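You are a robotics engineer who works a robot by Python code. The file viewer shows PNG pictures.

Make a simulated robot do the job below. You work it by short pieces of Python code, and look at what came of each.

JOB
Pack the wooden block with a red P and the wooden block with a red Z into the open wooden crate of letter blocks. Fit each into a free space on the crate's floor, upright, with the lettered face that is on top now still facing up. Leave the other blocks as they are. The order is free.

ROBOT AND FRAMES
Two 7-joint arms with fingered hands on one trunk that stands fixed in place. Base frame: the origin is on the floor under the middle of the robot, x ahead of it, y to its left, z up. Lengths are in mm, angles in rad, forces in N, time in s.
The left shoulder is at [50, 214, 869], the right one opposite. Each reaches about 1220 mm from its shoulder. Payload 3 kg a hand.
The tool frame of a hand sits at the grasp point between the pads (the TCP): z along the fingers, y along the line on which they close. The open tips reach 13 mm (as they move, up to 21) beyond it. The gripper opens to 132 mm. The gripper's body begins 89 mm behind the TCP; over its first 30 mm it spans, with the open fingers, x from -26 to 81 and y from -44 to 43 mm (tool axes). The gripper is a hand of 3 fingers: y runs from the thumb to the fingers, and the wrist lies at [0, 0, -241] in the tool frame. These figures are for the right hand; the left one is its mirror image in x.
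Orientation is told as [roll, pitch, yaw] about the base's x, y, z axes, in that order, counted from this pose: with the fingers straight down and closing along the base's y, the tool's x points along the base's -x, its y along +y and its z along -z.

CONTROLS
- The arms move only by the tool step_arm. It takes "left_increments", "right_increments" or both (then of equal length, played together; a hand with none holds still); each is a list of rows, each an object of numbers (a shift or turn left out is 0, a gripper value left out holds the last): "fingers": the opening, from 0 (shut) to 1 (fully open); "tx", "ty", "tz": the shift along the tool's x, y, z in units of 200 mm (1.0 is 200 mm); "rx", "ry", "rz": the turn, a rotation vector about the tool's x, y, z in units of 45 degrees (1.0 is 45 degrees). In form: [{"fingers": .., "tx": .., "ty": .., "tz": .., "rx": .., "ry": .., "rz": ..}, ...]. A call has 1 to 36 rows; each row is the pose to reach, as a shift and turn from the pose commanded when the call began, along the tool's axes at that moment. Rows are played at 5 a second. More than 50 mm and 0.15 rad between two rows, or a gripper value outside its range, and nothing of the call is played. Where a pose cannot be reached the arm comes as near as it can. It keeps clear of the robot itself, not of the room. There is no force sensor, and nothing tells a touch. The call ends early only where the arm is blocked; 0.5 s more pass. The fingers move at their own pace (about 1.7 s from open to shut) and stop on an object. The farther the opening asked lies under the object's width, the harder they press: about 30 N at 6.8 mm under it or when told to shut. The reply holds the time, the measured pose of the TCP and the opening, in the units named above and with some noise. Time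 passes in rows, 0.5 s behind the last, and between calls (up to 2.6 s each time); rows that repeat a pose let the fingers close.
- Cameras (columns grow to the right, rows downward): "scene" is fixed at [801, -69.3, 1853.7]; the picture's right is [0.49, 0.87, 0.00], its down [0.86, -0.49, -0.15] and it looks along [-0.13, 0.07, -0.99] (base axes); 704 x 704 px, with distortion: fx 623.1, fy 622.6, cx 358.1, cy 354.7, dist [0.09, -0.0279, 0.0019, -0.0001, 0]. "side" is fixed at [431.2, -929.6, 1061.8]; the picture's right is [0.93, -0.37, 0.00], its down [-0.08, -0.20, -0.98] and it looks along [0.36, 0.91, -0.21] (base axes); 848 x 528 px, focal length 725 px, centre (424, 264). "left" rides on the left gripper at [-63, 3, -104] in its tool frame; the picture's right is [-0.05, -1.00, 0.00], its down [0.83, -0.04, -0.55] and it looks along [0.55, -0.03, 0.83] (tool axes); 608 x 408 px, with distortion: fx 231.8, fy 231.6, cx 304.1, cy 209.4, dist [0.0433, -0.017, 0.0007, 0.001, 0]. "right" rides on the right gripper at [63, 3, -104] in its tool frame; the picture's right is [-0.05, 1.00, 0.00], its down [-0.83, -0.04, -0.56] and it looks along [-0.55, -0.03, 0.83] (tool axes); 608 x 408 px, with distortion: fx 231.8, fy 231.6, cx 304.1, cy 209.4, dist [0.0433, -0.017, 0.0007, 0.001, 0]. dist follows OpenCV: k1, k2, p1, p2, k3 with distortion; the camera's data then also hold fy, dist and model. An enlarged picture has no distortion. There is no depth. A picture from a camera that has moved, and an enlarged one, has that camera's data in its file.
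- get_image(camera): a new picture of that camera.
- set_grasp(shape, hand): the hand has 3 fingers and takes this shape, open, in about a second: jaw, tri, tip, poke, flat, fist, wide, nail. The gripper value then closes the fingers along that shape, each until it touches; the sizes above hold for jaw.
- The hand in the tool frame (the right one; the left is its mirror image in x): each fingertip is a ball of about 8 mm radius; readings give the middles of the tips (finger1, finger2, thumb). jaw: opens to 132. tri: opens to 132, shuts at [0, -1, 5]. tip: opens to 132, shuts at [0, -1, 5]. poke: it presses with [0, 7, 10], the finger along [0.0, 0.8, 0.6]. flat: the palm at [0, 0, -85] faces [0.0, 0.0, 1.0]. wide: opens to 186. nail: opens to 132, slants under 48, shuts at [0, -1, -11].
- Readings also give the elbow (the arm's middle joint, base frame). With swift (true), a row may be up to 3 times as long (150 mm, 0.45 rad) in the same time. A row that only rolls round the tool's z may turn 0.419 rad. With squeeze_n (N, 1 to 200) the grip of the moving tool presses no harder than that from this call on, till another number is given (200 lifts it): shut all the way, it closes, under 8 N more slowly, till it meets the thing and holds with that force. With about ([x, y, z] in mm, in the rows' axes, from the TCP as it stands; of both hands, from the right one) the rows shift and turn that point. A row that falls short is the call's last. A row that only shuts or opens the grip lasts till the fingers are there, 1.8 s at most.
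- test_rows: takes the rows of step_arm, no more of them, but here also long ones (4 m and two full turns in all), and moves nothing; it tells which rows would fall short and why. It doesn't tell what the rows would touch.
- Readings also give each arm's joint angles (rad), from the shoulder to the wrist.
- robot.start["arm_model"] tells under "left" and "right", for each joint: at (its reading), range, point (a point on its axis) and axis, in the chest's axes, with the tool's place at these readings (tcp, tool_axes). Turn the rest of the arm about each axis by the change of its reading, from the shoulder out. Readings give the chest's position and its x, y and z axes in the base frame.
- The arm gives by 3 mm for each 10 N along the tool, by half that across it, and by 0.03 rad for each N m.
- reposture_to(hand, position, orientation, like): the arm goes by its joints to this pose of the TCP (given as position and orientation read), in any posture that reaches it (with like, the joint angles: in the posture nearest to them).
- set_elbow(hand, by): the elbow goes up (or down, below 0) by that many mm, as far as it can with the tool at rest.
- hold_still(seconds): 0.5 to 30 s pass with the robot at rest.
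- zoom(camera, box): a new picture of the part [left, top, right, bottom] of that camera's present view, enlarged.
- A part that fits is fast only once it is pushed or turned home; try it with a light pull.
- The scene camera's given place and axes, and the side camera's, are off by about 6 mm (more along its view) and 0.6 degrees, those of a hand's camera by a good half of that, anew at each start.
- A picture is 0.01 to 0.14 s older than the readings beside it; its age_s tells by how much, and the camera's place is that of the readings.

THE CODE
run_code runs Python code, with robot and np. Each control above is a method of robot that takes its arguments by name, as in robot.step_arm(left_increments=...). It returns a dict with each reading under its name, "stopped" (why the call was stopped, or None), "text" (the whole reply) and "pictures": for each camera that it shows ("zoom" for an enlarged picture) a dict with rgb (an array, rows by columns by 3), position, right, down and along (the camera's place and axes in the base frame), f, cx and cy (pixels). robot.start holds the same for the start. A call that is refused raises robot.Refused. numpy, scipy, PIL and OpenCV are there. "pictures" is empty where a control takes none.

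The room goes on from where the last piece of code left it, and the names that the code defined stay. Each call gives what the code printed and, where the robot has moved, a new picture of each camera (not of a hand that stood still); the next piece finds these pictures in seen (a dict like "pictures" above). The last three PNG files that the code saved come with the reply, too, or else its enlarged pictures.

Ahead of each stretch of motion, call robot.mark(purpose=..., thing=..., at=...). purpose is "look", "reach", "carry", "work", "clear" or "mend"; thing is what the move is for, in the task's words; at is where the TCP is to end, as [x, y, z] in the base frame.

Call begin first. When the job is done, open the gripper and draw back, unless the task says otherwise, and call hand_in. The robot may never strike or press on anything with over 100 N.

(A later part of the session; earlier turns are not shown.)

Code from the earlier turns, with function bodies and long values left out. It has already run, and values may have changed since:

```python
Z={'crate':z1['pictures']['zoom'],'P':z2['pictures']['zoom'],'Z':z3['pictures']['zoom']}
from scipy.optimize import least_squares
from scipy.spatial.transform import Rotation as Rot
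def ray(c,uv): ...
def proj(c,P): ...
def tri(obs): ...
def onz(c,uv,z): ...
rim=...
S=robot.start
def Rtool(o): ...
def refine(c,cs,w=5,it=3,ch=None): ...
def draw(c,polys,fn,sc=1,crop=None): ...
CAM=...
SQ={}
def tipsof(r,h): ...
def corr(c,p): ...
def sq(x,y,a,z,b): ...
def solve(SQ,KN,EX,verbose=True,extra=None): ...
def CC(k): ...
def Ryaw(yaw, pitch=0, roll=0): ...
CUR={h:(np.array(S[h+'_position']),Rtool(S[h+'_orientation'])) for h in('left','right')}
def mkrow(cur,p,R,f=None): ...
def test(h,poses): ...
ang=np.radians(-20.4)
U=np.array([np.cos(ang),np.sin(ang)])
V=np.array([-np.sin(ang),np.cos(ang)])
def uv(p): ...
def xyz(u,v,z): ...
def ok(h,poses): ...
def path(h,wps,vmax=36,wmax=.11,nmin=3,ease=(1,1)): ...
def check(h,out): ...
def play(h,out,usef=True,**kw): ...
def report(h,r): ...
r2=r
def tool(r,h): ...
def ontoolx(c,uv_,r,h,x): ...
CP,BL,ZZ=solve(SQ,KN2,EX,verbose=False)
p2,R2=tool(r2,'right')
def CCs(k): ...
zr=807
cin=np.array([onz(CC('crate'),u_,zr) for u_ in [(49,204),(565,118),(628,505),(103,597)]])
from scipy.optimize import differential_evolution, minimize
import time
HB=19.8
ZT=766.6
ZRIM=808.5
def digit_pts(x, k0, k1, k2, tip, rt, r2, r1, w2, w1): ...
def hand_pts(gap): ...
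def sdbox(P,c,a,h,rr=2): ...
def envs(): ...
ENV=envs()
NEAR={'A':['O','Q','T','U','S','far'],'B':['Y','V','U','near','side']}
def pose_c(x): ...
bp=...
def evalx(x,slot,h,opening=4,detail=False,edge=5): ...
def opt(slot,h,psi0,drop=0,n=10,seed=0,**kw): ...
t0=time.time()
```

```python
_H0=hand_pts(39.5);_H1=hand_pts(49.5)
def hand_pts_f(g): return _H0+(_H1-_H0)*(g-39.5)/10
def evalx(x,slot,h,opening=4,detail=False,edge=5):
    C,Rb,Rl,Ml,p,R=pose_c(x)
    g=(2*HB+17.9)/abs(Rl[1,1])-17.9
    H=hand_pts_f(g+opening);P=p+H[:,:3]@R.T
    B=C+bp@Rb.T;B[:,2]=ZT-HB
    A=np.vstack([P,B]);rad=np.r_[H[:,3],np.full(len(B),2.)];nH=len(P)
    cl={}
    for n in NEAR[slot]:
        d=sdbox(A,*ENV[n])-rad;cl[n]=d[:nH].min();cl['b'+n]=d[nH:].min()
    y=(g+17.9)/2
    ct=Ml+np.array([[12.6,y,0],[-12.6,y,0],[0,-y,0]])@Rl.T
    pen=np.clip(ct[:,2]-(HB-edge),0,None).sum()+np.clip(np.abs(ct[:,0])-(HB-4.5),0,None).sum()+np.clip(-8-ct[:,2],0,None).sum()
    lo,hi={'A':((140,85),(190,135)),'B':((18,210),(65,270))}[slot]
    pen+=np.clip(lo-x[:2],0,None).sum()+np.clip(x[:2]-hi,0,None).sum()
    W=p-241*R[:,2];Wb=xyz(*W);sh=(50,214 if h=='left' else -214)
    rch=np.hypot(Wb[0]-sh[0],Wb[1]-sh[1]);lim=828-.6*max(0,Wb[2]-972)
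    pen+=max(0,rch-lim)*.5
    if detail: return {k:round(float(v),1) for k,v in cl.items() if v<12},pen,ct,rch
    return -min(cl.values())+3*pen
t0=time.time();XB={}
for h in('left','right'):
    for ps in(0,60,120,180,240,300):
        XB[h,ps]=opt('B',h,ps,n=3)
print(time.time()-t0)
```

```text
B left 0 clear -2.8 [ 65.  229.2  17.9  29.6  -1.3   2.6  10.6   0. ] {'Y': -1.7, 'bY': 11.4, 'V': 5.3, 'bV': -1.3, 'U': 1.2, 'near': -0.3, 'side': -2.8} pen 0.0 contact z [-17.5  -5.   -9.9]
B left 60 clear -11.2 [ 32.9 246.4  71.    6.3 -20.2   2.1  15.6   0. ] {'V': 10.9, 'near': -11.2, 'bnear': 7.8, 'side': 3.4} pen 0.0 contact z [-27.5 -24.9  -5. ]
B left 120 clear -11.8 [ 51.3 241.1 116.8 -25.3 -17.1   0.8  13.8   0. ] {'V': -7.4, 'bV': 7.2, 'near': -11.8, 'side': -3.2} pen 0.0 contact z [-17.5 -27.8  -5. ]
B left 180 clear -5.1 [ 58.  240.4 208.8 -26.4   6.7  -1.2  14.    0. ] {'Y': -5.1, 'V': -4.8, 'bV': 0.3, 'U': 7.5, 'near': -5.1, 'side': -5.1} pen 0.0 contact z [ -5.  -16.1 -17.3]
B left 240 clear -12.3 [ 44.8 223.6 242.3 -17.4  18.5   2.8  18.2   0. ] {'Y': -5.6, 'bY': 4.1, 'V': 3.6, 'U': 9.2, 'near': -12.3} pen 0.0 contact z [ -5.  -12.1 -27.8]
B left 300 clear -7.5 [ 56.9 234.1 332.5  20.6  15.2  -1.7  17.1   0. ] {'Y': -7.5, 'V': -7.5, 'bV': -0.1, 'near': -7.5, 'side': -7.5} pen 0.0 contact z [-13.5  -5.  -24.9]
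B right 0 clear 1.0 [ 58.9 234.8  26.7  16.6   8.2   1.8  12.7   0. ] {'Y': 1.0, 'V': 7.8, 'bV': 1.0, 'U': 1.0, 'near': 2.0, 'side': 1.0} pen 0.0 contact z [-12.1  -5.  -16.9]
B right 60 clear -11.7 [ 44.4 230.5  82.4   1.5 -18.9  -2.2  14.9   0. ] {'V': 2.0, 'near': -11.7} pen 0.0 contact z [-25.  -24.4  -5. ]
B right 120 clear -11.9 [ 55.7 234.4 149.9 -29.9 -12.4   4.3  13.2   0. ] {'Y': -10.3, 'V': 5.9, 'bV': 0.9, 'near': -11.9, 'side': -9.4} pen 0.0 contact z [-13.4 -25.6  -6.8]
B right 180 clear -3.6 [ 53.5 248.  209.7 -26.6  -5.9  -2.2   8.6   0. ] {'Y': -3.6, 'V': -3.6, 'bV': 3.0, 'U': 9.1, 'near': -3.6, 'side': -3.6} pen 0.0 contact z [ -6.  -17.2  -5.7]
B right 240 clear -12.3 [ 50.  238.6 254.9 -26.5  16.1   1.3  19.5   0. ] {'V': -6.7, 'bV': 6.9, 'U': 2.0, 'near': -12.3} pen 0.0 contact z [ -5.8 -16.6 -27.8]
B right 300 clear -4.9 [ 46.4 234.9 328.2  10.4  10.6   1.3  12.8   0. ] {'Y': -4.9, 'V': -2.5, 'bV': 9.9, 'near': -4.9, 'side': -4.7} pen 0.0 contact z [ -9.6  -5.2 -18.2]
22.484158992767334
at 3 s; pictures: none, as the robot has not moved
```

```python
XA={}
for ps in(-20,0,25,50):
    XA[ps]=opt('A','right',ps,n=4,edge=6,seed=ps+100)
for d in(2,4):
    opt('A','right',15,n=4,edge=6,drop=d)
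    opt('B','right',20,n=4,edge=6,drop=d)
    opt('B','left',20,n=4,edge=6,drop=d)
```

```text
A right -20 clear 1.4 [149.7 107.7  -4.1  23.    3.7  -3.3  12.8   0. ] {'O': 1.4, 'Q': 1.4, 'T': 9.1, 'bT': 2.4, 'U': 1.4, 'S': 1.4} pen 0.0 contact z [-15.8  -6.  -14.6]
A right 0 clear 1.8 [160.4 107.5  18.9  25.5  -3.9   0.4   9.5   0. ] {'O': 1.8, 'Q': 1.8, 'T': 1.8, 'U': 2.4} pen 0.0 contact z [-16.8  -6.   -7.5]
A right 25 clear 3.4 [176.8 107.3  30.2  28.   -5.8  -1.    8.9   0. ] {'O': 3.4, 'Q': 3.4, 'T': 3.5, 'U': 11.6, 'far': 5.6, 'bfar': 3.4} pen 0.0 contact z [-17.8  -6.   -6. ]
A right 50 clear 2.8 [167.8 104.4  26.2  27.   -5.9   4.1   9.    0. ] {'O': 2.8, 'Q': 2.9, 'T': 2.8, 'U': 8.7, 'far': 12.0} pen 0.0 contact z [-17.6  -6.2  -6. ]
A right 15 clear 4.5 [174.4 104.6  29.8  28.3  -6.    3.    9.    2. ] {'O': 4.5, 'Q': 4.5, 'T': 4.9, 'far': 4.7, 'bfar': 5.8} pen 0.0 contact z [-18.   -6.1  -6. ]
B right 20 clear -11.7 [ 43.3 232.5  25.   31.3 -11.6  -1.4  13.2   2. ] {'Y': -0.7, 'bY': 10.9, 'near': -11.7, 'side': -6.0} pen 0.0 contact z [-25.5 -12.7  -7.2]
B left 20 clear -5.0 [ 59.8 229.1  16.1  26.4  -6.   -0.6  11.8   2. ] {'Y': -3.9, 'bY': 10.9, 'V': 11.5, 'bV': 4.1, 'U': 9.7, 'near': -5.0, 'side': -5.0} pen 0.0 contact z [-20.4  -9.3  -8.8]
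A right 15 clear 4.3 [165.5 105.1  24.3  27.2  -5.7   4.1   8.9   4. ] {'O': 4.4, 'Q': 4.3, 'T': 4.4, 'U': 8.8} pen 0.0 contact z [-17.5  -6.   -6. ]
B right 20 clear -11.7 [ 43.4 233.3  25.   30.8 -12.7  -1.5  13.5   4. ] {'Y': 0.9, 'bY': 11.7, 'near': -11.7, 'side': -6.5} pen 0.0 contact z [-26.3 -13.7  -7.1]
B left 20 clear -11.6 [ 48.  242.4  22.4  39.9  -8.5  -1.7  14.1   4. ] {'Y': 2.7, 'bV': 11.2, 'near': -11.6, 'side': -11.4} pen 0.0 contact z [-26.4 -10.4  -9.8]
at 3 s; pictures: none, as the robot has not moved
```

```python
def grasp_pose(C,yawdeg,th,ph,dx,dep):
    Rb=Rot.from_euler('z',yawdeg,degrees=True).as_matrix()
    Rl=Rot.from_euler('x',ph,degrees=True).as_matrix()@Rot.from_euler('y',-th,degrees=True).as_matrix()@np.diag([-1.,1,-1])
    R=Rb@Rl
    return np.array(C)+Rb@np.array([dx,0,HB-dep])-4.8*R[:,2],R
CUR['right']=(CUR['right'][0]+np.array([1.3,-.2,.5]),CUR['right'][1])
CPb=np.r_[BL['P'][:2],ZZ[0]-HB];yP=np.degrees(BL['P'][2])+180
gP,RP=grasp_pose(CPb,yP,27.5,-4,1,10)
pre2=gP-26*RP[:,2]
out=path('right',[(pre2,RP,.40)],vmax=14,nmin=4,ease=(1,1))
print(gP,pre2,len(out),check('right',out))
r=play('right',out);r3=r
Z['rT3']=robot.zoom(camera='right',box=[80,130,320,370])['pictures']['zoom'];CAM['rT3']='right'
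Z['rF3']=robot.zoom(camera='right',box=[320,130,570,330])['pictures']['zoom'];CAM['rF3']='right'
Z['sH3']=robot.zoom(camera='side',box=[300,240,480,380])['pictures']['zoom'];CAM['sH3']='side'
```

```text
[742.4 -89.1 752.7] [730.3 -90.  775.8] 5 None
stopped None t 4.2 pos [730.2 -89.6 776.2] err [-0.1  0.4  0.4] roterr deg [0.16, -0.27, -0.26]
gap 52.5 tips [[11.9, 32.7, 4.6], [-12.7, 34.1, 5.1], [-0.3, -35.1, 4.3]] q [-0.164, 0.255, -0.061, 0.449, -0.005, 0.031, -1.52] elbow [465.0, -115.3, 1236.9]
at 4 s; pictures: scene, right, side, 088_zoom.png, 089_zoom.png, 090_zoom.png
```

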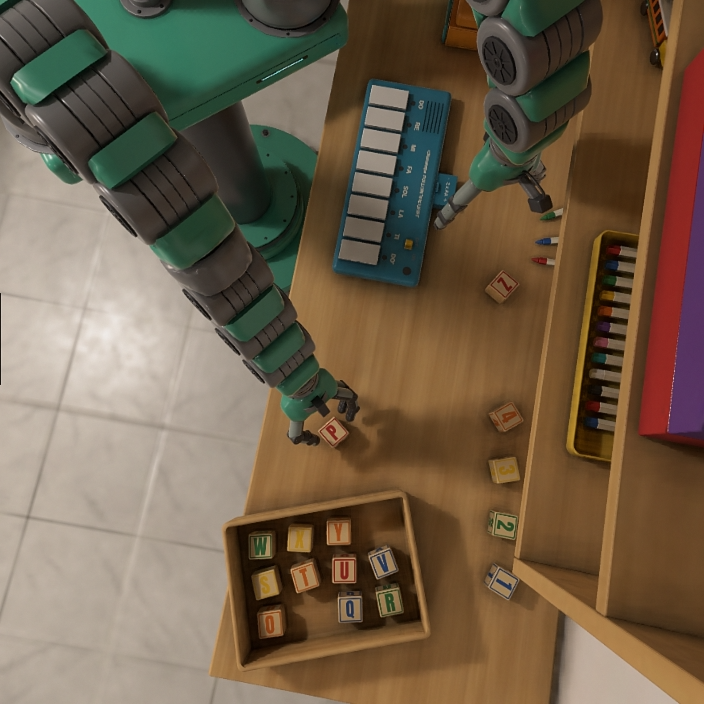

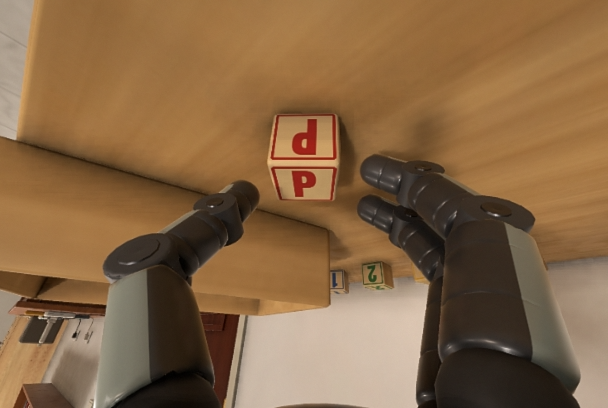

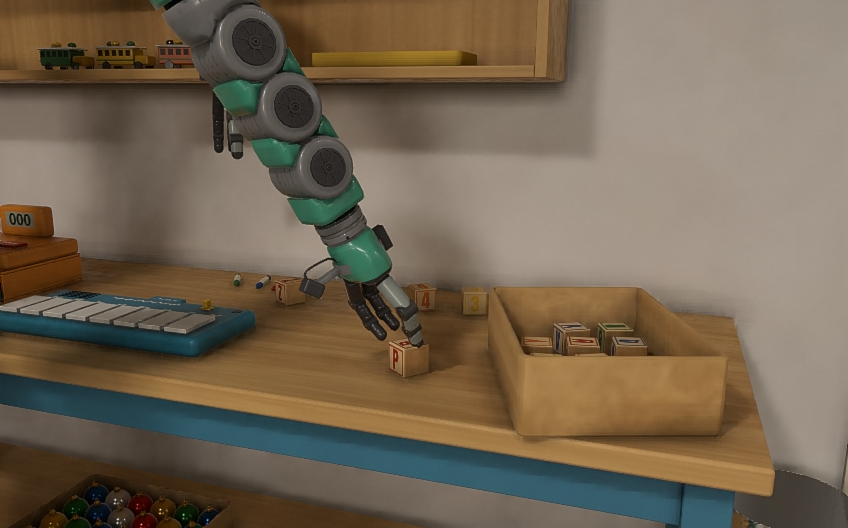

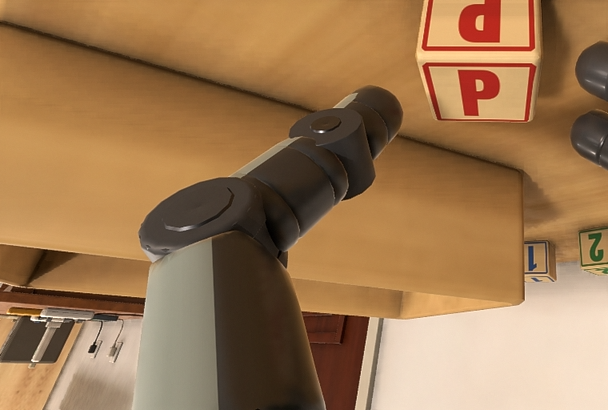

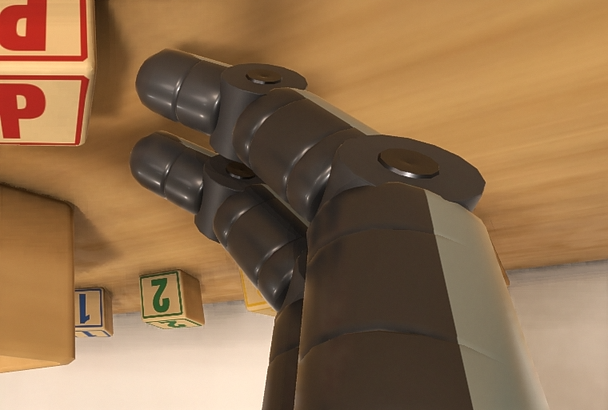

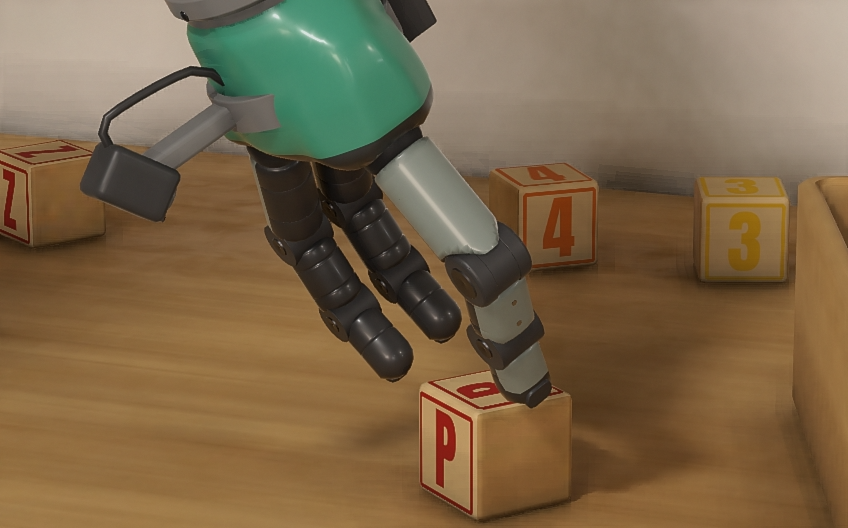

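```python
p3,R3=tool(r3,'right')
for nm,ob in [('fk1',[('rF3',(408,161)),('sH3',(275,251))]),('fk2',[('rF3',(264,76)),('sH3',(331,325))]),('tk1',[('rT3',(198,208)),('sH3',(459,284))]),('tk2',[('rT3',(326,123)),('sH3',(483,349))]),('ftip',[('rF3',(172,84)),('sH3',(388,354))]),('ttip',[('rT3',(372,116)),('sH3',(521,376))])]:
    P,e=tri([(CC(k),u_) for k,u_ in ob]);print(nm,R3.T@(P-p3),e)
print('fk1',ontoolx(CC('rF3'),(408,161),r3,'right',22.5),'fk2',ontoolx(CC('rF3'),(264,76),r3,'right',21.5),'tk1',ontoolx(CC('rT3'),(198,208),r3,'right',12),'tk2',ontoolx(CC('rT3'),(326,123),r3,'right',11.3))
print('66: fk1',ontoolx(CC('rF'),(369,167),r2,'right',22.5),'fk2',ontoolx(CC('rF'),(227,77),r2,'right',21.5),'tk1',ontoolx(CC('rT'),(231,164),r2,'right',12),'tk2',ontoolx(CC('rT'),(354,77),r2,'right',11.3))
Z['rP3']=robot.zoom(camera='right',box=[240,100,370,210])['pictures']['zoom'];CAM['rP3']='right'
Z['cH3']=robot.zoom(camera='scene',box=[260,350,380,470])['pictures']['zoom'];CAM['cH3']='scene'
pp=proj(CC('rP3'),sq(*BL['P'],ZZ[0],ZZ[2]));print(pp)
q=refine(Z['rP3'],pp,9);print(q)
draw(Z['rP3'],[q],'dbg_a.png',1.5)
t3=tipsof(r3,'right')
draw(Z['cH3'],[[x] for x in proj(CC('cH3'),t3)],'dbg_b.png',1.5)
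```

```text
fk1 [ 21.9  56.2 -44.6] [0.8, 0.8]
fk2 [ 20.2  49.8 -11. ] [0.1, 0.1]
tk1 [ 11.4 -55.  -46.7] [0.6, 0.6]
tk2 [  9.6 -40.9 -14.8] [0.1, 0.1]
ftip [11.8 36.1  5. ] [0.1, 0.1]
ttip [ -0.1 -35.3   5.2] [0.4, 0.4]
fk1 [ 22.5  54.5 -46.8] fk2 [ 21.5  48.3 -14. ] tk1 [ 12.  -53.8 -48.3] tk2 [ 11.3 -39.5 -17.9]
66: fk1 [ 22.5  58.5 -47.2] fk2 [ 21.5  54.5 -12.4] tk1 [ 12.  -58.4 -48.7] tk2 [ 11.3 -46.6 -17.5]
[[184.2 249.5]
 [416.2 251. ]
 [403.5 371.4]
 [215.4 368.5]]
[[182.3 251.1]
 [416.6 252.5]
 [402.3 373.3]
 [213.3 370.6]]
at 4 s; pictures: dbg_a.png, dbg_b.png
```

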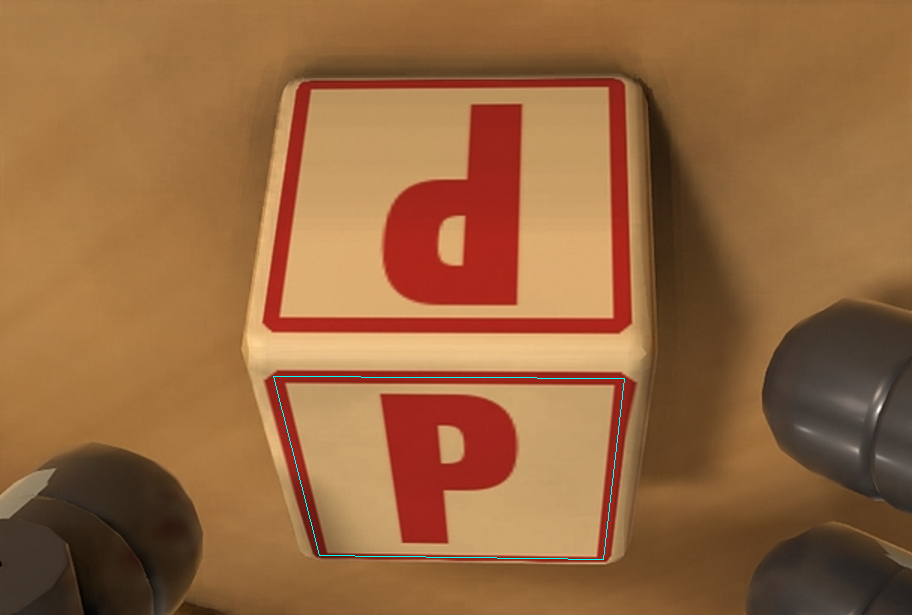

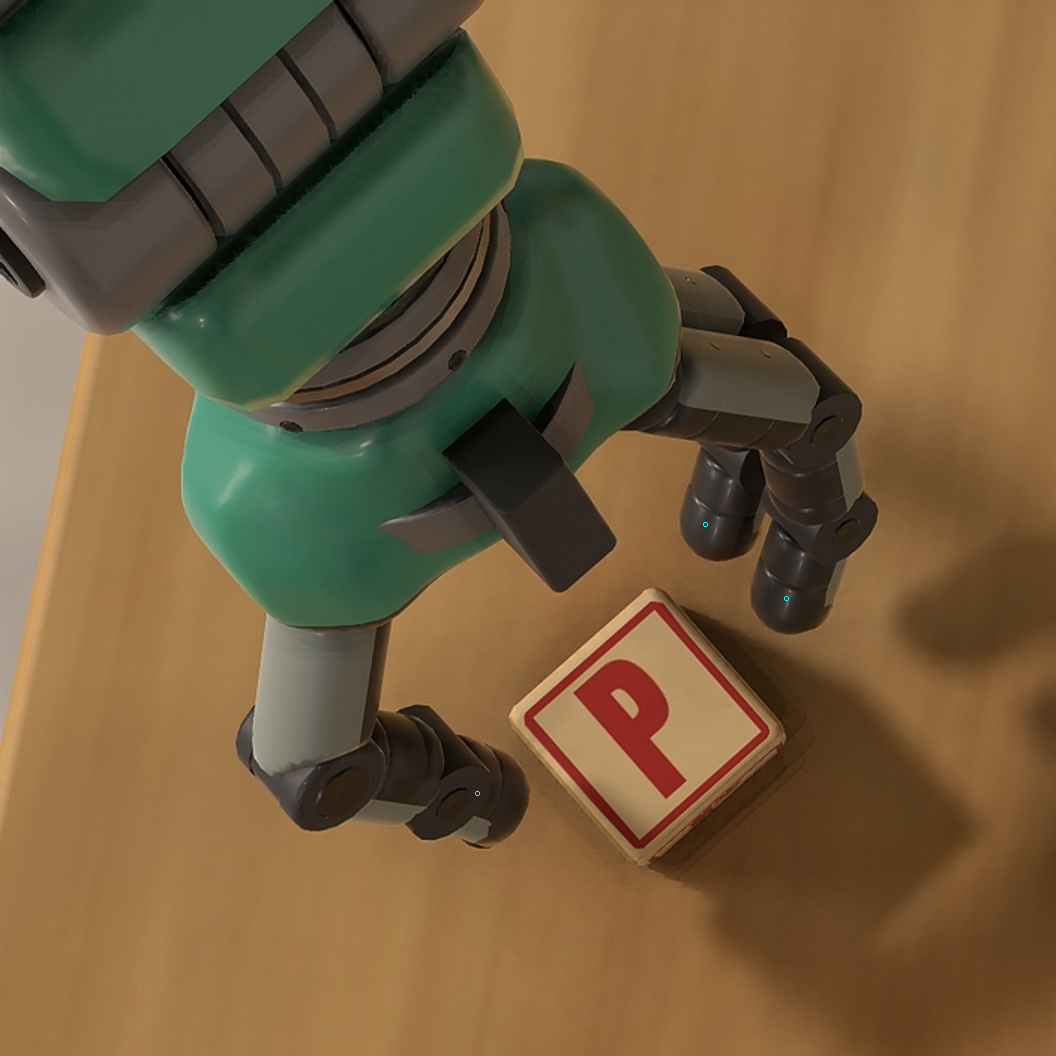

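```python
SQ['P','rP3']=q
out=path('right',[(gP,RP,.36)],vmax=11,nmin=4)
out=out+[(gP,RP,0.0)]
print(len(out))
r=play('right',out,squeeze_n=12);r4=r
Z['rP4']=robot.zoom(camera='right',box=[210,120,410,260])['pictures']['zoom'];CAM['rP4']='right'
Z['sH4']=robot.zoom(camera='side',box=[320,260,480,390])['pictures']['zoom'];CAM['sH4']='side'
Z['cH4']=robot.zoom(camera='scene',box=[260,355,380,475])['pictures']['zoom'];CAM['cH4']='scene'
```

```text
5
stopped None t 6.3 pos [741.9 -89.8 753.5] err [-0.5 -0.7  0.8] roterr deg [0.16, -0.27, -0.26]
gap 37.5 tips [[11.6, 27.3, 4.4], [-11.4, 26.2, 5.2], [0.4, -25.7, 2.6]] q [-0.154, 0.276, -0.066, 0.436, -0.009, 0.026, -1.513] elbow [476.8, -113.6, 1212.3]
at 6 s; pictures: scene, right, side, 095_zoom.png, 096_zoom.png, 097_zoom.png
```

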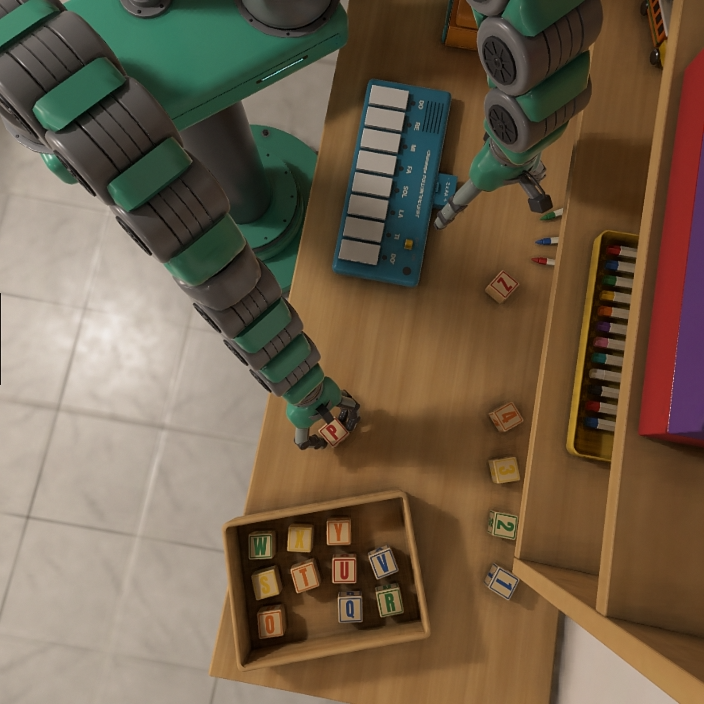

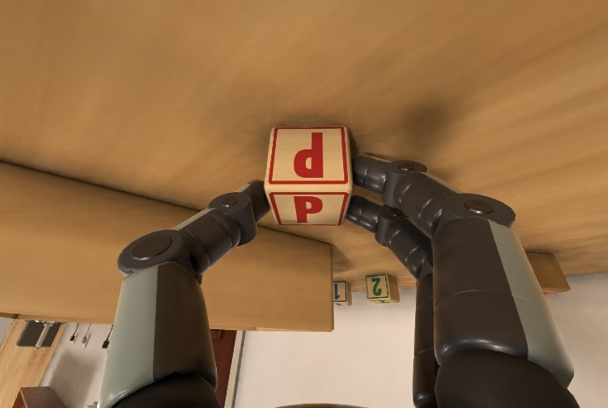

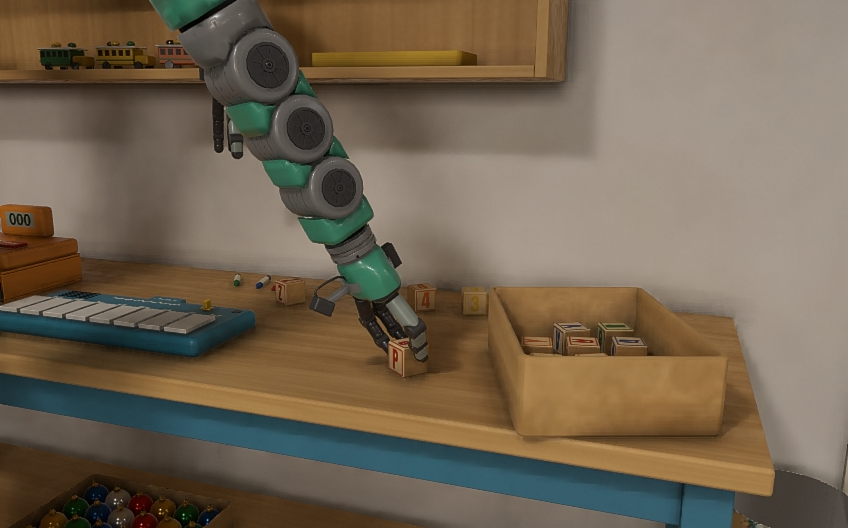

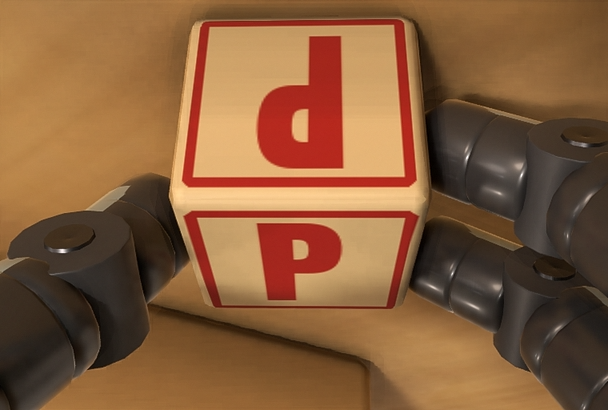

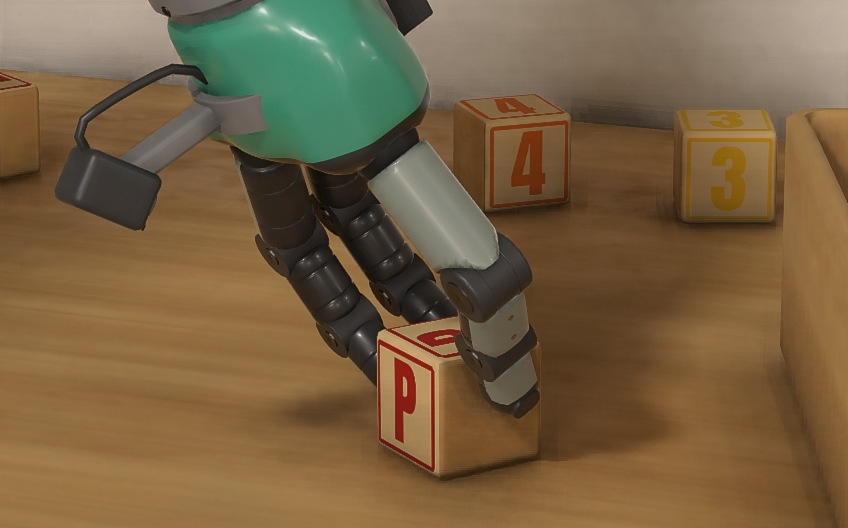

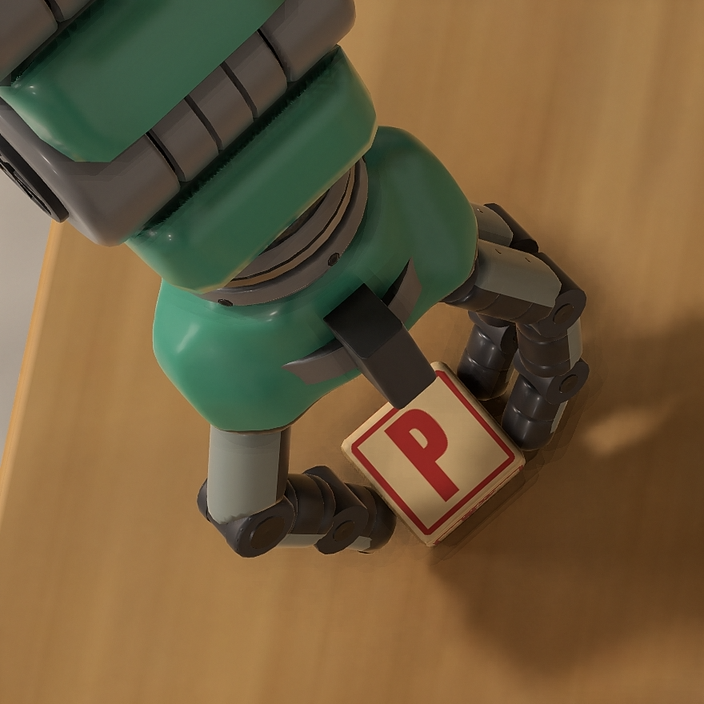

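```python
p4,R4=tool(r4,'right')
Z['r4']=seen['right'];CAM['r4']='right'
print('fk1',ontoolx(CC('r4'),(479,206),r4,'right',22),'fk2',ontoolx(CC('rP4'),(585,136),r4,'right',21),'tk1',ontoolx(CC('r4'),(150,246),r4,'right',12),'tk2',ontoolx(CC('rP4'),(68,238),r4,'right',11.3))
for nm,ob in [('fk1',[('r4',(479,206)),('sH4',(267,256))]),('fk2',[('rP4',(585,136)),('sH4',(331,339))]),('tk1',[('r4',(150,246)),('sH4',(457,299))]),('tk2',[('rP4',(68,238)),('sH4',(472,356))])]:
    P,e=tri([(CC(k),u_) for k,u_ in ob]);print(nm,R4.T@(P-p4),e)
for nm,u_,x in [('f k1',(563,315),-22),('f k2',(569,383),-21),('t k1',(267,533),-11.5),('t k2',(342,530),-11)]:
    print(nm,ontoolx(CC('cH4'),u_,r4,'right',x))
def block_pts(C,Rb):
    # border centre lines: top face (TL,TR,BR,BL of the letter; letter top toward -x), and the -x side face
    b=ZZ[2]/2
    top=np.array([[-b,-b,HB],[-b,b,HB],[b,b,HB],[b,-b,HB]])
    fr=np.array([[-HB,-b,-b],[-HB,b,-b],[-HB,b,b],[-HB,-b,b]])
    return C+top@Rb.T,C+fr@Rb.T
def fitblock(k,C0,Rb0,w=9,faces=(0,1),extra=[]):
    c=CC(k);obs=[refine(Z[k],proj(c,P),w) for P in block_pts(C0,Rb0)]
    def res(x):
        C=C0+x[:3];Rb=Rot.from_rotvec(x[3:]).as_matrix()@Rb0;B=block_pts(C,Rb)
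        return np.concatenate([(proj(c,B[i])-obs[i]).ravel() for i in faces])
    o=least_squares(res,np.zeros(6));print('resid',np.abs(o.fun).max().round(1),'shift',o.x[:3],'rot',np.degrees(o.x[3:]))
    draw(Z[k],obs,'dbg_a.png',1.5)
    return C0+o.x[:3],Rot.from_rotvec(o.x[3:]).as_matrix()@Rb0
RbP=Rot.from_euler('z',yP,degrees=True).as_matrix()
fitblock('rP3',CPb,RbP)
C4,Rb4=fitblock('rP4',CPb,RbP,w=12)
print('in tool',R4.T@(C4-p4))
```

```text
fk1 [ 22.   51.5 -44.2] fk2 [ 21.   42.4 -11. ] tk1 [ 12.  -52.8 -45.8] tk2 [ 11.3 -34.3 -17.9]
fk1 [ 21.8  52.1 -43.4] [0.3, 0.3]
fk2 [20.  43.3 -9. ] [0.1, 0.1]
tk1 [ 12.  -53.4 -44.8] [0.6, 0.6]
tk2 [  9.8 -35.3 -15.4] [0.0, 0.0]
f k1 [-22.   51.4 -44.1]
f k2 [-21.   42.9 -11.3]
t k1 [-11.5 -51.5 -43.5]
t k2 [-11.  -34.5 -16.7]
resid 3.0 shift [-1.3 -0.6  1. ] rot [-0.3 -0.3 -0.2]
resid 2.9 shift [-2.5 -0.7  2.2] rot [-1.3 -0.6 -0.5]
in tool [ 6.5  1.  10.8]
at 6 s; pictures: dbg_a.png
```

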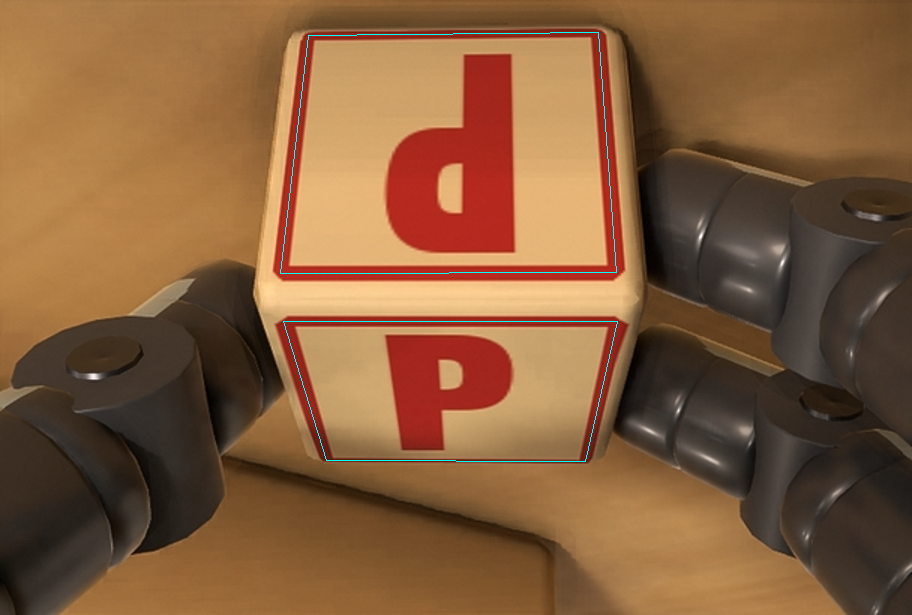

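```python
c=CC('rP3');obs=[refine(Z['rP3'],proj(c,P),9) for P in block_pts(CPb,RbP)]
def resH(x):
    global HB
    h0=HB;HB=x[6];B=block_pts(CPb+x[:3],Rot.from_rotvec(x[3:6]).as_matrix()@RbP);HB=h0
    return np.concatenate([(proj(c,B[i])-obs[i]).ravel() for i in(0,1)])
o=least_squares(resH,np.r_[np.zeros(6),19.8]);print(o.x[:3],np.degrees(o.x[3:6]),o.x[6].round(2),np.abs(o.fun).max())
def hp(fk1,fk2,ft,tk1,tk2,tt):
    F=[digit_pts(x,(34,-90),fk1,fk2,ft,8.2,8.8,10,9,9.7) for x in(12.1,-12.1)]
    T=digit_pts(0,(-34,-90),tk1,tk2,tt,8.8,9.2,10.7,10.5,11.5)
    return np.array(F[0]+F[1]+T)
Hgrip=hp((51.7,-44),(42.8,-11),(27,4.8),(-52.5,-44.8),(-34.6,-17),(-26.5,3))
H52=hp((54.7,-46),(48.7,-13),(33.5,4.8),(-54,-47.8),(-40,-17),(-35.1,4.4))
H40=hp((51.2,-45.5),(43.2,-12.5),(27.4,4.8),(-50.3,-47),(-33.5,-17),(-28.6,4.4))
def Hopen(g): return H40+(H52-H40)*(g-40)/12.5
HB=19.8
def evalx(x,slot,h,opening=3.5,detail=False,edge=5.5):
    C,Rb,Rl,Ml,p,R=pose_c(x)
    g=(2*HB+16)/abs(Rl[1,1])-16
    H=np.vstack([Hopen(g+opening),Hgrip[-91:]+Hopen(g)[-91:]-H40[-91:]]);P=p+H[:,:3]@R.T
    B=C+bp@Rb.T;B[:,2]=ZT-HB
    A=np.vstack([P,B]);rad=np.r_[H[:,3],np.full(len(B),2.)];nH=len(P)
    cl={}
    for n in NEAR[slot]:
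        if n=='near': d=np.where(A[:,2]<ZRIM-3,A[:,0]-.5,np.where(A[:,0]>-2.5,np.hypot(A[:,0]+2.5,A[:,2]-ZRIM+3)-3,A[:,2]-ZRIM))-rad
        elif n=='side': d=np.where(A[:,2]<ZRIM-3,287.5-A[:,1],np.where(A[:,1]<290.5,np.hypot(A[:,1]-290.5,A[:,2]-ZRIM+3)-3,A[:,2]-ZRIM))-rad
        else: d=sdbox(A,*ENV[n])-rad
        cl[n]=d[:nH].min();cl['b'+n]=d[nH:].min()
    y=(g+16)/2
    ct=Ml+np.array([[12,y,0],[-12,y,0],[0,-y,0]])@Rl.T
    pen=np.clip(ct[:,2]-(HB-edge),0,None).sum()+np.clip(np.abs(ct[:,0])-(HB-4.5),0,None).sum()+np.clip(-8-ct[:,2],0,None).sum()
    lo,hi={'A':((140,85),(190,135)),'B':((18,210),(70,270))}[slot]
    pen+=np.clip(lo-x[:2],0,None).sum()+np.clip(x[:2]-hi,0,None).sum()
    W=p-241*R[:,2];Wb=xyz(*W);sh=(50,214 if h=='left' else -214)
    rch=np.hypot(Wb[0]-sh[0],Wb[1]-sh[1]);lim=828-.6*max(0,Wb[2]-972)
    pen+=max(0,rch-lim)*.5
    if detail: return {k:round(float(v),1) for k,v in cl.items() if v<12},pen,ct,rch
    v=np.array(list(cl.values()))
    return np.log(np.exp(-v/.4).sum())*.4+3*pen
def opt2(slot,h,x00,drop=0,n=4,free=range(7),seed=0,**kw):
    rng=np.random.default_rng(seed);best=None;free=list(free);st=np.array([4,4,8,3,4,2,2.])
    for i in range(n):
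        xx=np.r_[np.array(x00[:7],float),drop];xx[free]+=rng.normal(size=len(free))*st[free]*(i>0)
        def f(y): z=xx.copy();z[free]=y;return evalx(z,slot,h,**kw)
        y0=xx[free]
        for rep in range(3):
            o=minimize(f,y0,method='Nelder-Mead',options=dict(maxfev=400,initial_simplex=np.vstack([y0,y0+np.diag(st[free])/(1+rep)])));y0=o.x
        xx[free]=y0
        if best is None or o.fun<best[0]: best=(o.fun,xx.copy())
    x=best[1];d=evalx(x,slot,h,detail=True,**kw)
    print(slot,h,'clear',min(d[0].values()),x,d[0],'pen',round(d[1],1),'contact z',d[2][:,2]-HB,'x',d[2][:,0],flush=True)
    return x
print(len(Hgrip)//3)
for ps in(0,25): xa=opt2('A','right',[170,107,ps,27.5,-4,1,9.7],free=[0,1,2],edge=4)
for dr in(0,3):
    xl=opt2('B','left',[60,232,20,26,3,2,11],drop=dr)
    xr=opt2('B','right',[59,235,27,17,8,2,12.7],drop=dr)
    opt2('B','left',[58,240,209,-26,6,-1,14],drop=dr)
```

```text
[-0.2 -0.4  0.1] [-0.3 -0.3 -0.2] 20.33 1.364288646036698
104
A right clear 2.9 [171.1 107.2  28.5  27.5  -4.    1.    9.7   0. ] {'O': 3.0, 'Q': 2.9, 'T': 3.3, 'U': 9.7, 'far': 11.5, 'bfar': 9.3} pen 0.0 contact z [-17.2  -6.1  -7.8] x [-9.6 11.6  1. ]
A right clear 2.9 [171.1 107.2  28.5  27.5  -4.    1.    9.7   0. ] {'O': 3.0, 'Q': 2.9, 'T': 3.3, 'U': 9.7, 'far': 11.5, 'bfar': 9.3} pen 0.0 contact z [-17.2  -6.1  -7.8] x [-9.6 11.6  1. ]
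B left clear 0.2 [ 63.7 225.   18.8  28.9  -4.3   4.8   9.2   0. ] {'Y': 0.4, 'bY': 7.0, 'V': 3.7, 'bV': 0.8, 'U': 0.2, 'near': 1.0, 'side': 0.6} pen 0.0 contact z [-17.1  -5.5  -7.1] x [-5.7 15.3  4.8]
B right clear 2.3 [ 57.8 231.   29.   16.2   5.9   3.8  11.7   0. ] {'Y': 2.6, 'bY': 11.1, 'V': 8.3, 'bV': 2.3, 'U': 2.6, 'near': 2.5, 'side': 3.1} pen 0.0 contact z [-12.2  -5.5 -14.6] x [-7.7 15.3  3.8]
B left clear -1.9 [ 62.6 224.8 213.2 -30.    7.1  -4.9  14.9   0. ] {'Y': -1.7, 'bY': 5.4, 'V': -0.1, 'bV': -1.9, 'U': -1.6, 'near': -1.7, 'side': 11.1} pen 0.0 contact z [ -5.5 -17.4 -18.3] x [-15.3   5.5  -4.9]
B left clear 1.3 [ 62.7 223.4  17.6  28.8  -5.    4.8   8.8   3. ] {'Y': 1.3, 'bY': 5.4, 'V': 3.7, 'bV': 2.7, 'U': 1.4, 'near': 2.0, 'side': 1.6} pen 0.0 contact z [-17.   -5.5  -6.3] x [-5.7 15.3  4.8]
B right clear 3.1 [ 58.5 227.5  25.4  16.5   1.1   3.8   9.5   3. ] {'Y': 3.1, 'bY': 7.9, 'bV': 3.2, 'U': 4.4, 'near': 3.5, 'side': 3.7} pen 0.0 contact z [-12.3  -5.5 -10. ] x [-7.7 15.3  3.8]
B left clear -0.8 [ 63.5 222.4 211.3 -26.2  12.   -4.5  16.6   3. ] {'Y': -0.0, 'bY': 3.1, 'V': 2.9, 'bV': -0.4, 'U': -0.8, 'near': 0.1, 'side': 7.5} pen 0.0 contact z [ -5.5 -15.9 -22.5] x [-15.3   6.2  -4.5]
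at 6 s; pictures: none, as the robot has not moved
```

```python
HB=20.0
ENV=envs()
def camera_pts(sgn):
    P=[[sgn*x,y,z,1] for x in(50,65,80) for y in(-14,3,20) for z in(-90,-104,-118)]
    P+=[[sgn*x,3,-106,8] for x in(25,35,45)]
    P+=[[0,y,z,27] for y in(-20,0,20) for z in(-105,-120)]+[[0,0,z,36] for z in(-140,-160)]+[[0,0,z,46] for z in(-185,-210,-241)]
    return np.array(P,float)
cube=np.array([[a,b,c_] for a in(-18,-9,0,9,18) for b in(-18,-9,0,9,18) for c_ in(-18,-9,0,9,18) if max(abs(a),abs(b),abs(c_))==18],float)
def toC(P): return np.c_[uv(P),P[:,2]]
def clear(p,R,H,held=None,sgn=1):
    H=np.vstack([H,camera_pts(sgn)]);P=toC(p+H[:,:3]@R.T);cl={}
    for n in ENV: cl[n]=(sdbox(P,*ENV[n])-H[:,3]).min()
    if held is not None:
        B=toC(p+(held[0]+cube@held[1].T)@R.T)
        for n in ENV: cl['b'+n]=(sdbox(B,*ENV[n])-2).min()
    return cl
def worst(cl,k=3): return ' '.join(f'{n}:{v:.1f}' for n,v in sorted(cl.items(),key=lambda a:a[1])[:k])
def pathclear(h,out,H,held=None,sub=4):
    prev=CUR[h]
    for p,R,f in out:
        W={}
        for t in np.linspace(0,1,sub+1)[1:]:
            Rm=Rot.from_rotvec(t*Rot.from_matrix(R@prev[1].T).as_rotvec()).as_matrix()@prev[1]
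            for n,v in clear(prev[0]+t*(p-prev[0]),Rm,H,held,1 if h=='right' else -1).items(): W[n]=min(W.get(n,1e9),v)
        print(p,np.r_[uv(p)],worst(W));prev=(p,R)
heldP=(RP.T@(CPb+[-.8,-.2,.3]-gP),RP.T@RbP)
def place(held,u,v,psi,zc,extra=np.eye(3)):
    Rb=extra@Rot.from_euler('z',ang+np.radians(psi)).as_matrix();R=Rb@held[1].T
    return xyz(u,v,zc)-R@held[0],R
ZC=ZT-HB
Hrel=np.vstack([Hopen(43.5),Hgrip])
for psi in(0,10,15,20,25,29,33):
    best=max(((min(clear(*place(heldP,u,v,psi,ZC),Hrel,heldP).values()),u,v) for u in range(148,180,2) for v in np.arange(102,113,1.)))
    print(psi,best,ok('right',[place(heldP,60,140,psi,ZC+100),place(heldP,best[1],best[2],psi,ZC+42),place(heldP,best[1],best[2],psi,ZC)])[1][:110])
```

```text
0 (np.float64(-0.7183612057396114), 148, np.float64(106.0)) every row is in reach
right fingertips at the last pose, as now bent (base frame): [[967.0, -235.0, 749.0], [9
10 (np.float64(-0.031346875560767984), 160, np.float64(105.0)) every row is in reach
right fingertips at the last pose, as now bent (base frame): [[973.0, -241.0, 749.0], [9
15 (np.float64(0.6795809850320005), 164, np.float64(105.0)) every row is in reach
right fingertips at the last pose, as now bent (base frame): [[974.0, -242.0, 749.0], [9
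20 (np.float64(1.0545838050505374), 166, np.float64(106.0)) every row is in reach
right fingertips at the last pose, as now bent (base frame): [[974.0, -243.0, 749.0], [9
25 (np.float64(1.4915484869761313), 174, np.float64(106.0)) every row is in reach
right fingertips at the last pose, as now bent (base frame): [[979.0, -246.0, 749.0], [1
29 (np.float64(2.1812302600382427), 170, np.float64(107.0)) every row is in reach
right fingertips at the last pose, as now bent (base frame): [[974.0, -245.0, 749.0], [9
33 (np.float64(3.0898178512864867), 176, np.float64(106.0)) every row is in reach
right fingertips at the last pose, as now bent (base frame): [[978.0, -249.0, 749.0], [9
at 6 s; pictures: scene, side
```

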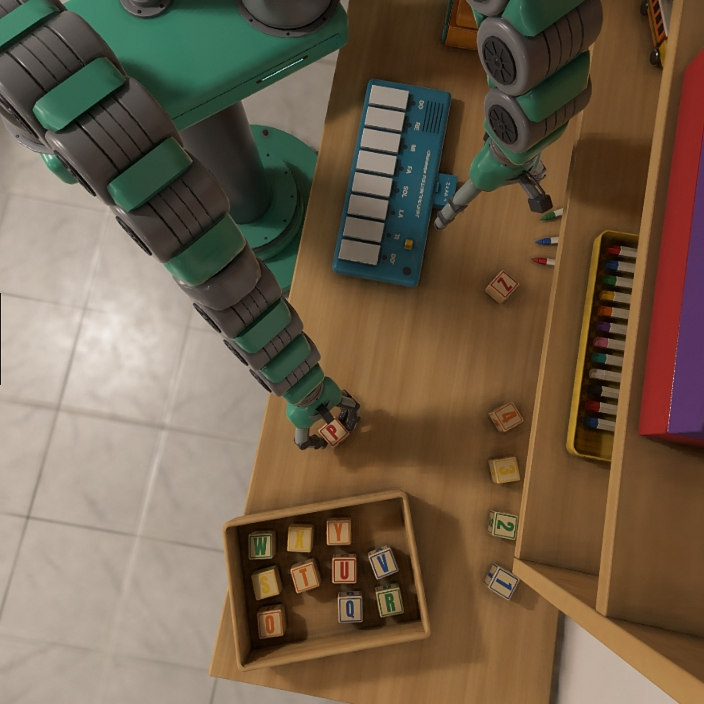

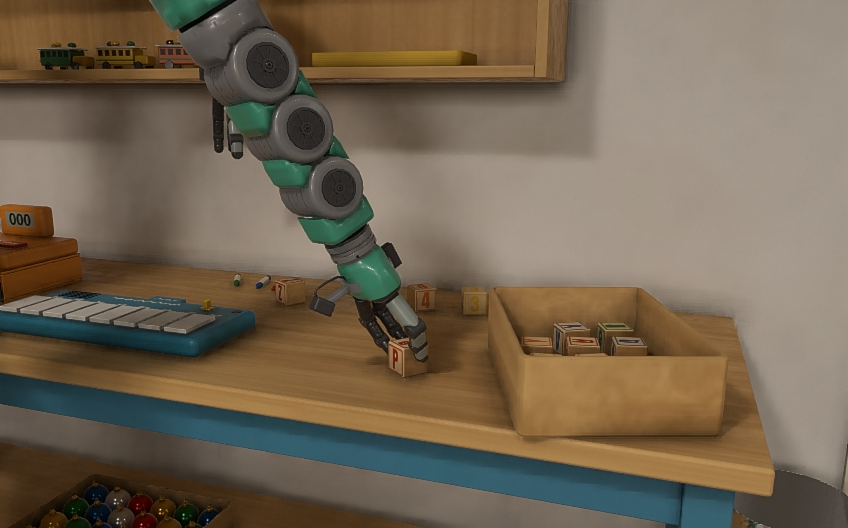

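```python
pA,RA=place(heldP,173,106.5,32,ZC)
def off(p,du=0,dv=0,dz=0): return p+np.r_[du*U+dv*V,dz]
wps=[(gP+[2,0,45],RP),(off(gP,38,-12,103),RP),(off(pA,-150,45,108),RA),(off(pA,-45,8,85),RA),(off(pA,-5,0,48),RA)]
out=path('right',wps,vmax=32)
print(len(out),check('right',out));pathclear('right',out,Hgrip,heldP)
```

```text
15 None
[742.5 -89.1 762.4] [-122.1  190.8] bnear:86.2 near:89.0 bY:118.2
[743.3 -89.1 783.2] [-121.3  191.1] bnear:85.4 near:88.2 bY:117.5
[747.8 -91.3 814.4] [-116.3  190.5] bnear:80.5 near:83.9 bY:113.9
[ 762.3 -104.   845.2] [-98.3 183.7] bnear:62.9 near:74.7 bY:105.2
[ 780.6 -118.7  858.1] [-76.  176.3] bnear:44.7 near:63.7 bY:92.8
[ 805.2 -135.5  863.4] [-47.1 169.1] bnear:25.8 near:51.0 bY:76.8
[ 833.9 -154.6  866.9] [-13.5 161.1] bnear:22.9 near:46.5 bY:67.6
[ 861.7 -174.2  868.3] [ 19.3 152.5] bnear:25.0 near:39.8 bY:67.3
[ 886.8 -194.5  866.5] [ 50.  142.2] bnear:26.1 near:40.2 bX:66.1
[ 911.5 -216.2  860.7] [ 80.7 130.5] bnear:40.4 near:50.4 bT:60.3
[ 935.2 -236.5  852. ] [110.  119.8] bT:51.7 bU:52.6 bX:55.4
[ 957.3 -252.5  840.6] [136.2 112.4] bT:40.2 bfar:43.1 bQ:45.5
[ 972.4 -262.1  824.7] [153.7 108.8] bT:25.2 bfar:25.5 bO:30.9
[ 981.3 -267.1  812.9] [163.8 107.1] bfar:15.4 far:19.3 bT:19.6
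[ 984.5 -268.9  808.3] [167.5 106.6] bfar:11.7 far:15.0 bO:18.4
at 6 s; pictures: scene, side
```

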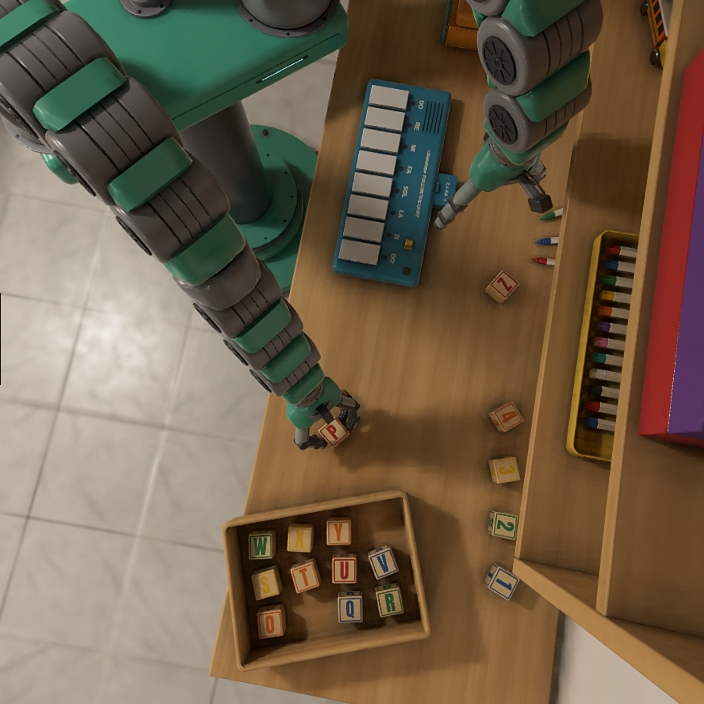

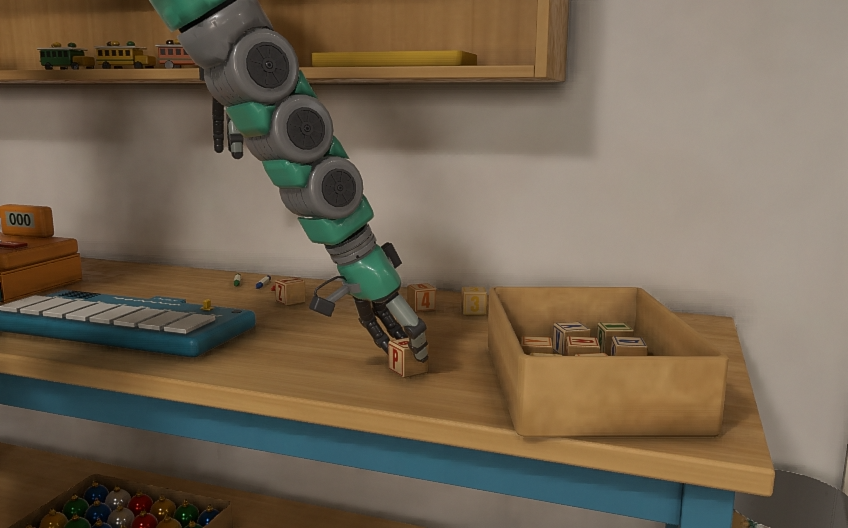

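```python
robot.mark(purpose='carry',thing='wooden block with a red P',at=pA.tolist())
r=play('right',out,usef=False);r5=r
Z['r5']=robot.zoom(camera='right',box=[120,10,490,260])['pictures']['zoom'];CAM['r5']='right'
Z['cH5']=robot.zoom(camera='scene',box=[240,545,380,685])['pictures']['zoom'];CAM['cH5']='scene'
Z['sH5']=robot.zoom(camera='side',box=[540,250,720,380])['pictures']['zoom'];CAM['sH5']='side'
```

```text
stopped None t 9.8 pos [ 985.5 -269.4  808.8] err [ 1.  -0.5  0.5] roterr deg [-0.05, 0.15, 0.12]
gap 36.6 tips [[12.0, 25.5, 4.3], [-11.4, 26.2, 5.2], [0.6, -26.8, 4.8]] q [-0.021, 0.511, 0.073, -0.012, 0.091, 0.394, -1.93] elbow [602.1, -251.7, 1081.6]
at 10 s; pictures: scene, right, side, 110_zoom.png, 111_zoom.png, 112_zoom.png
```

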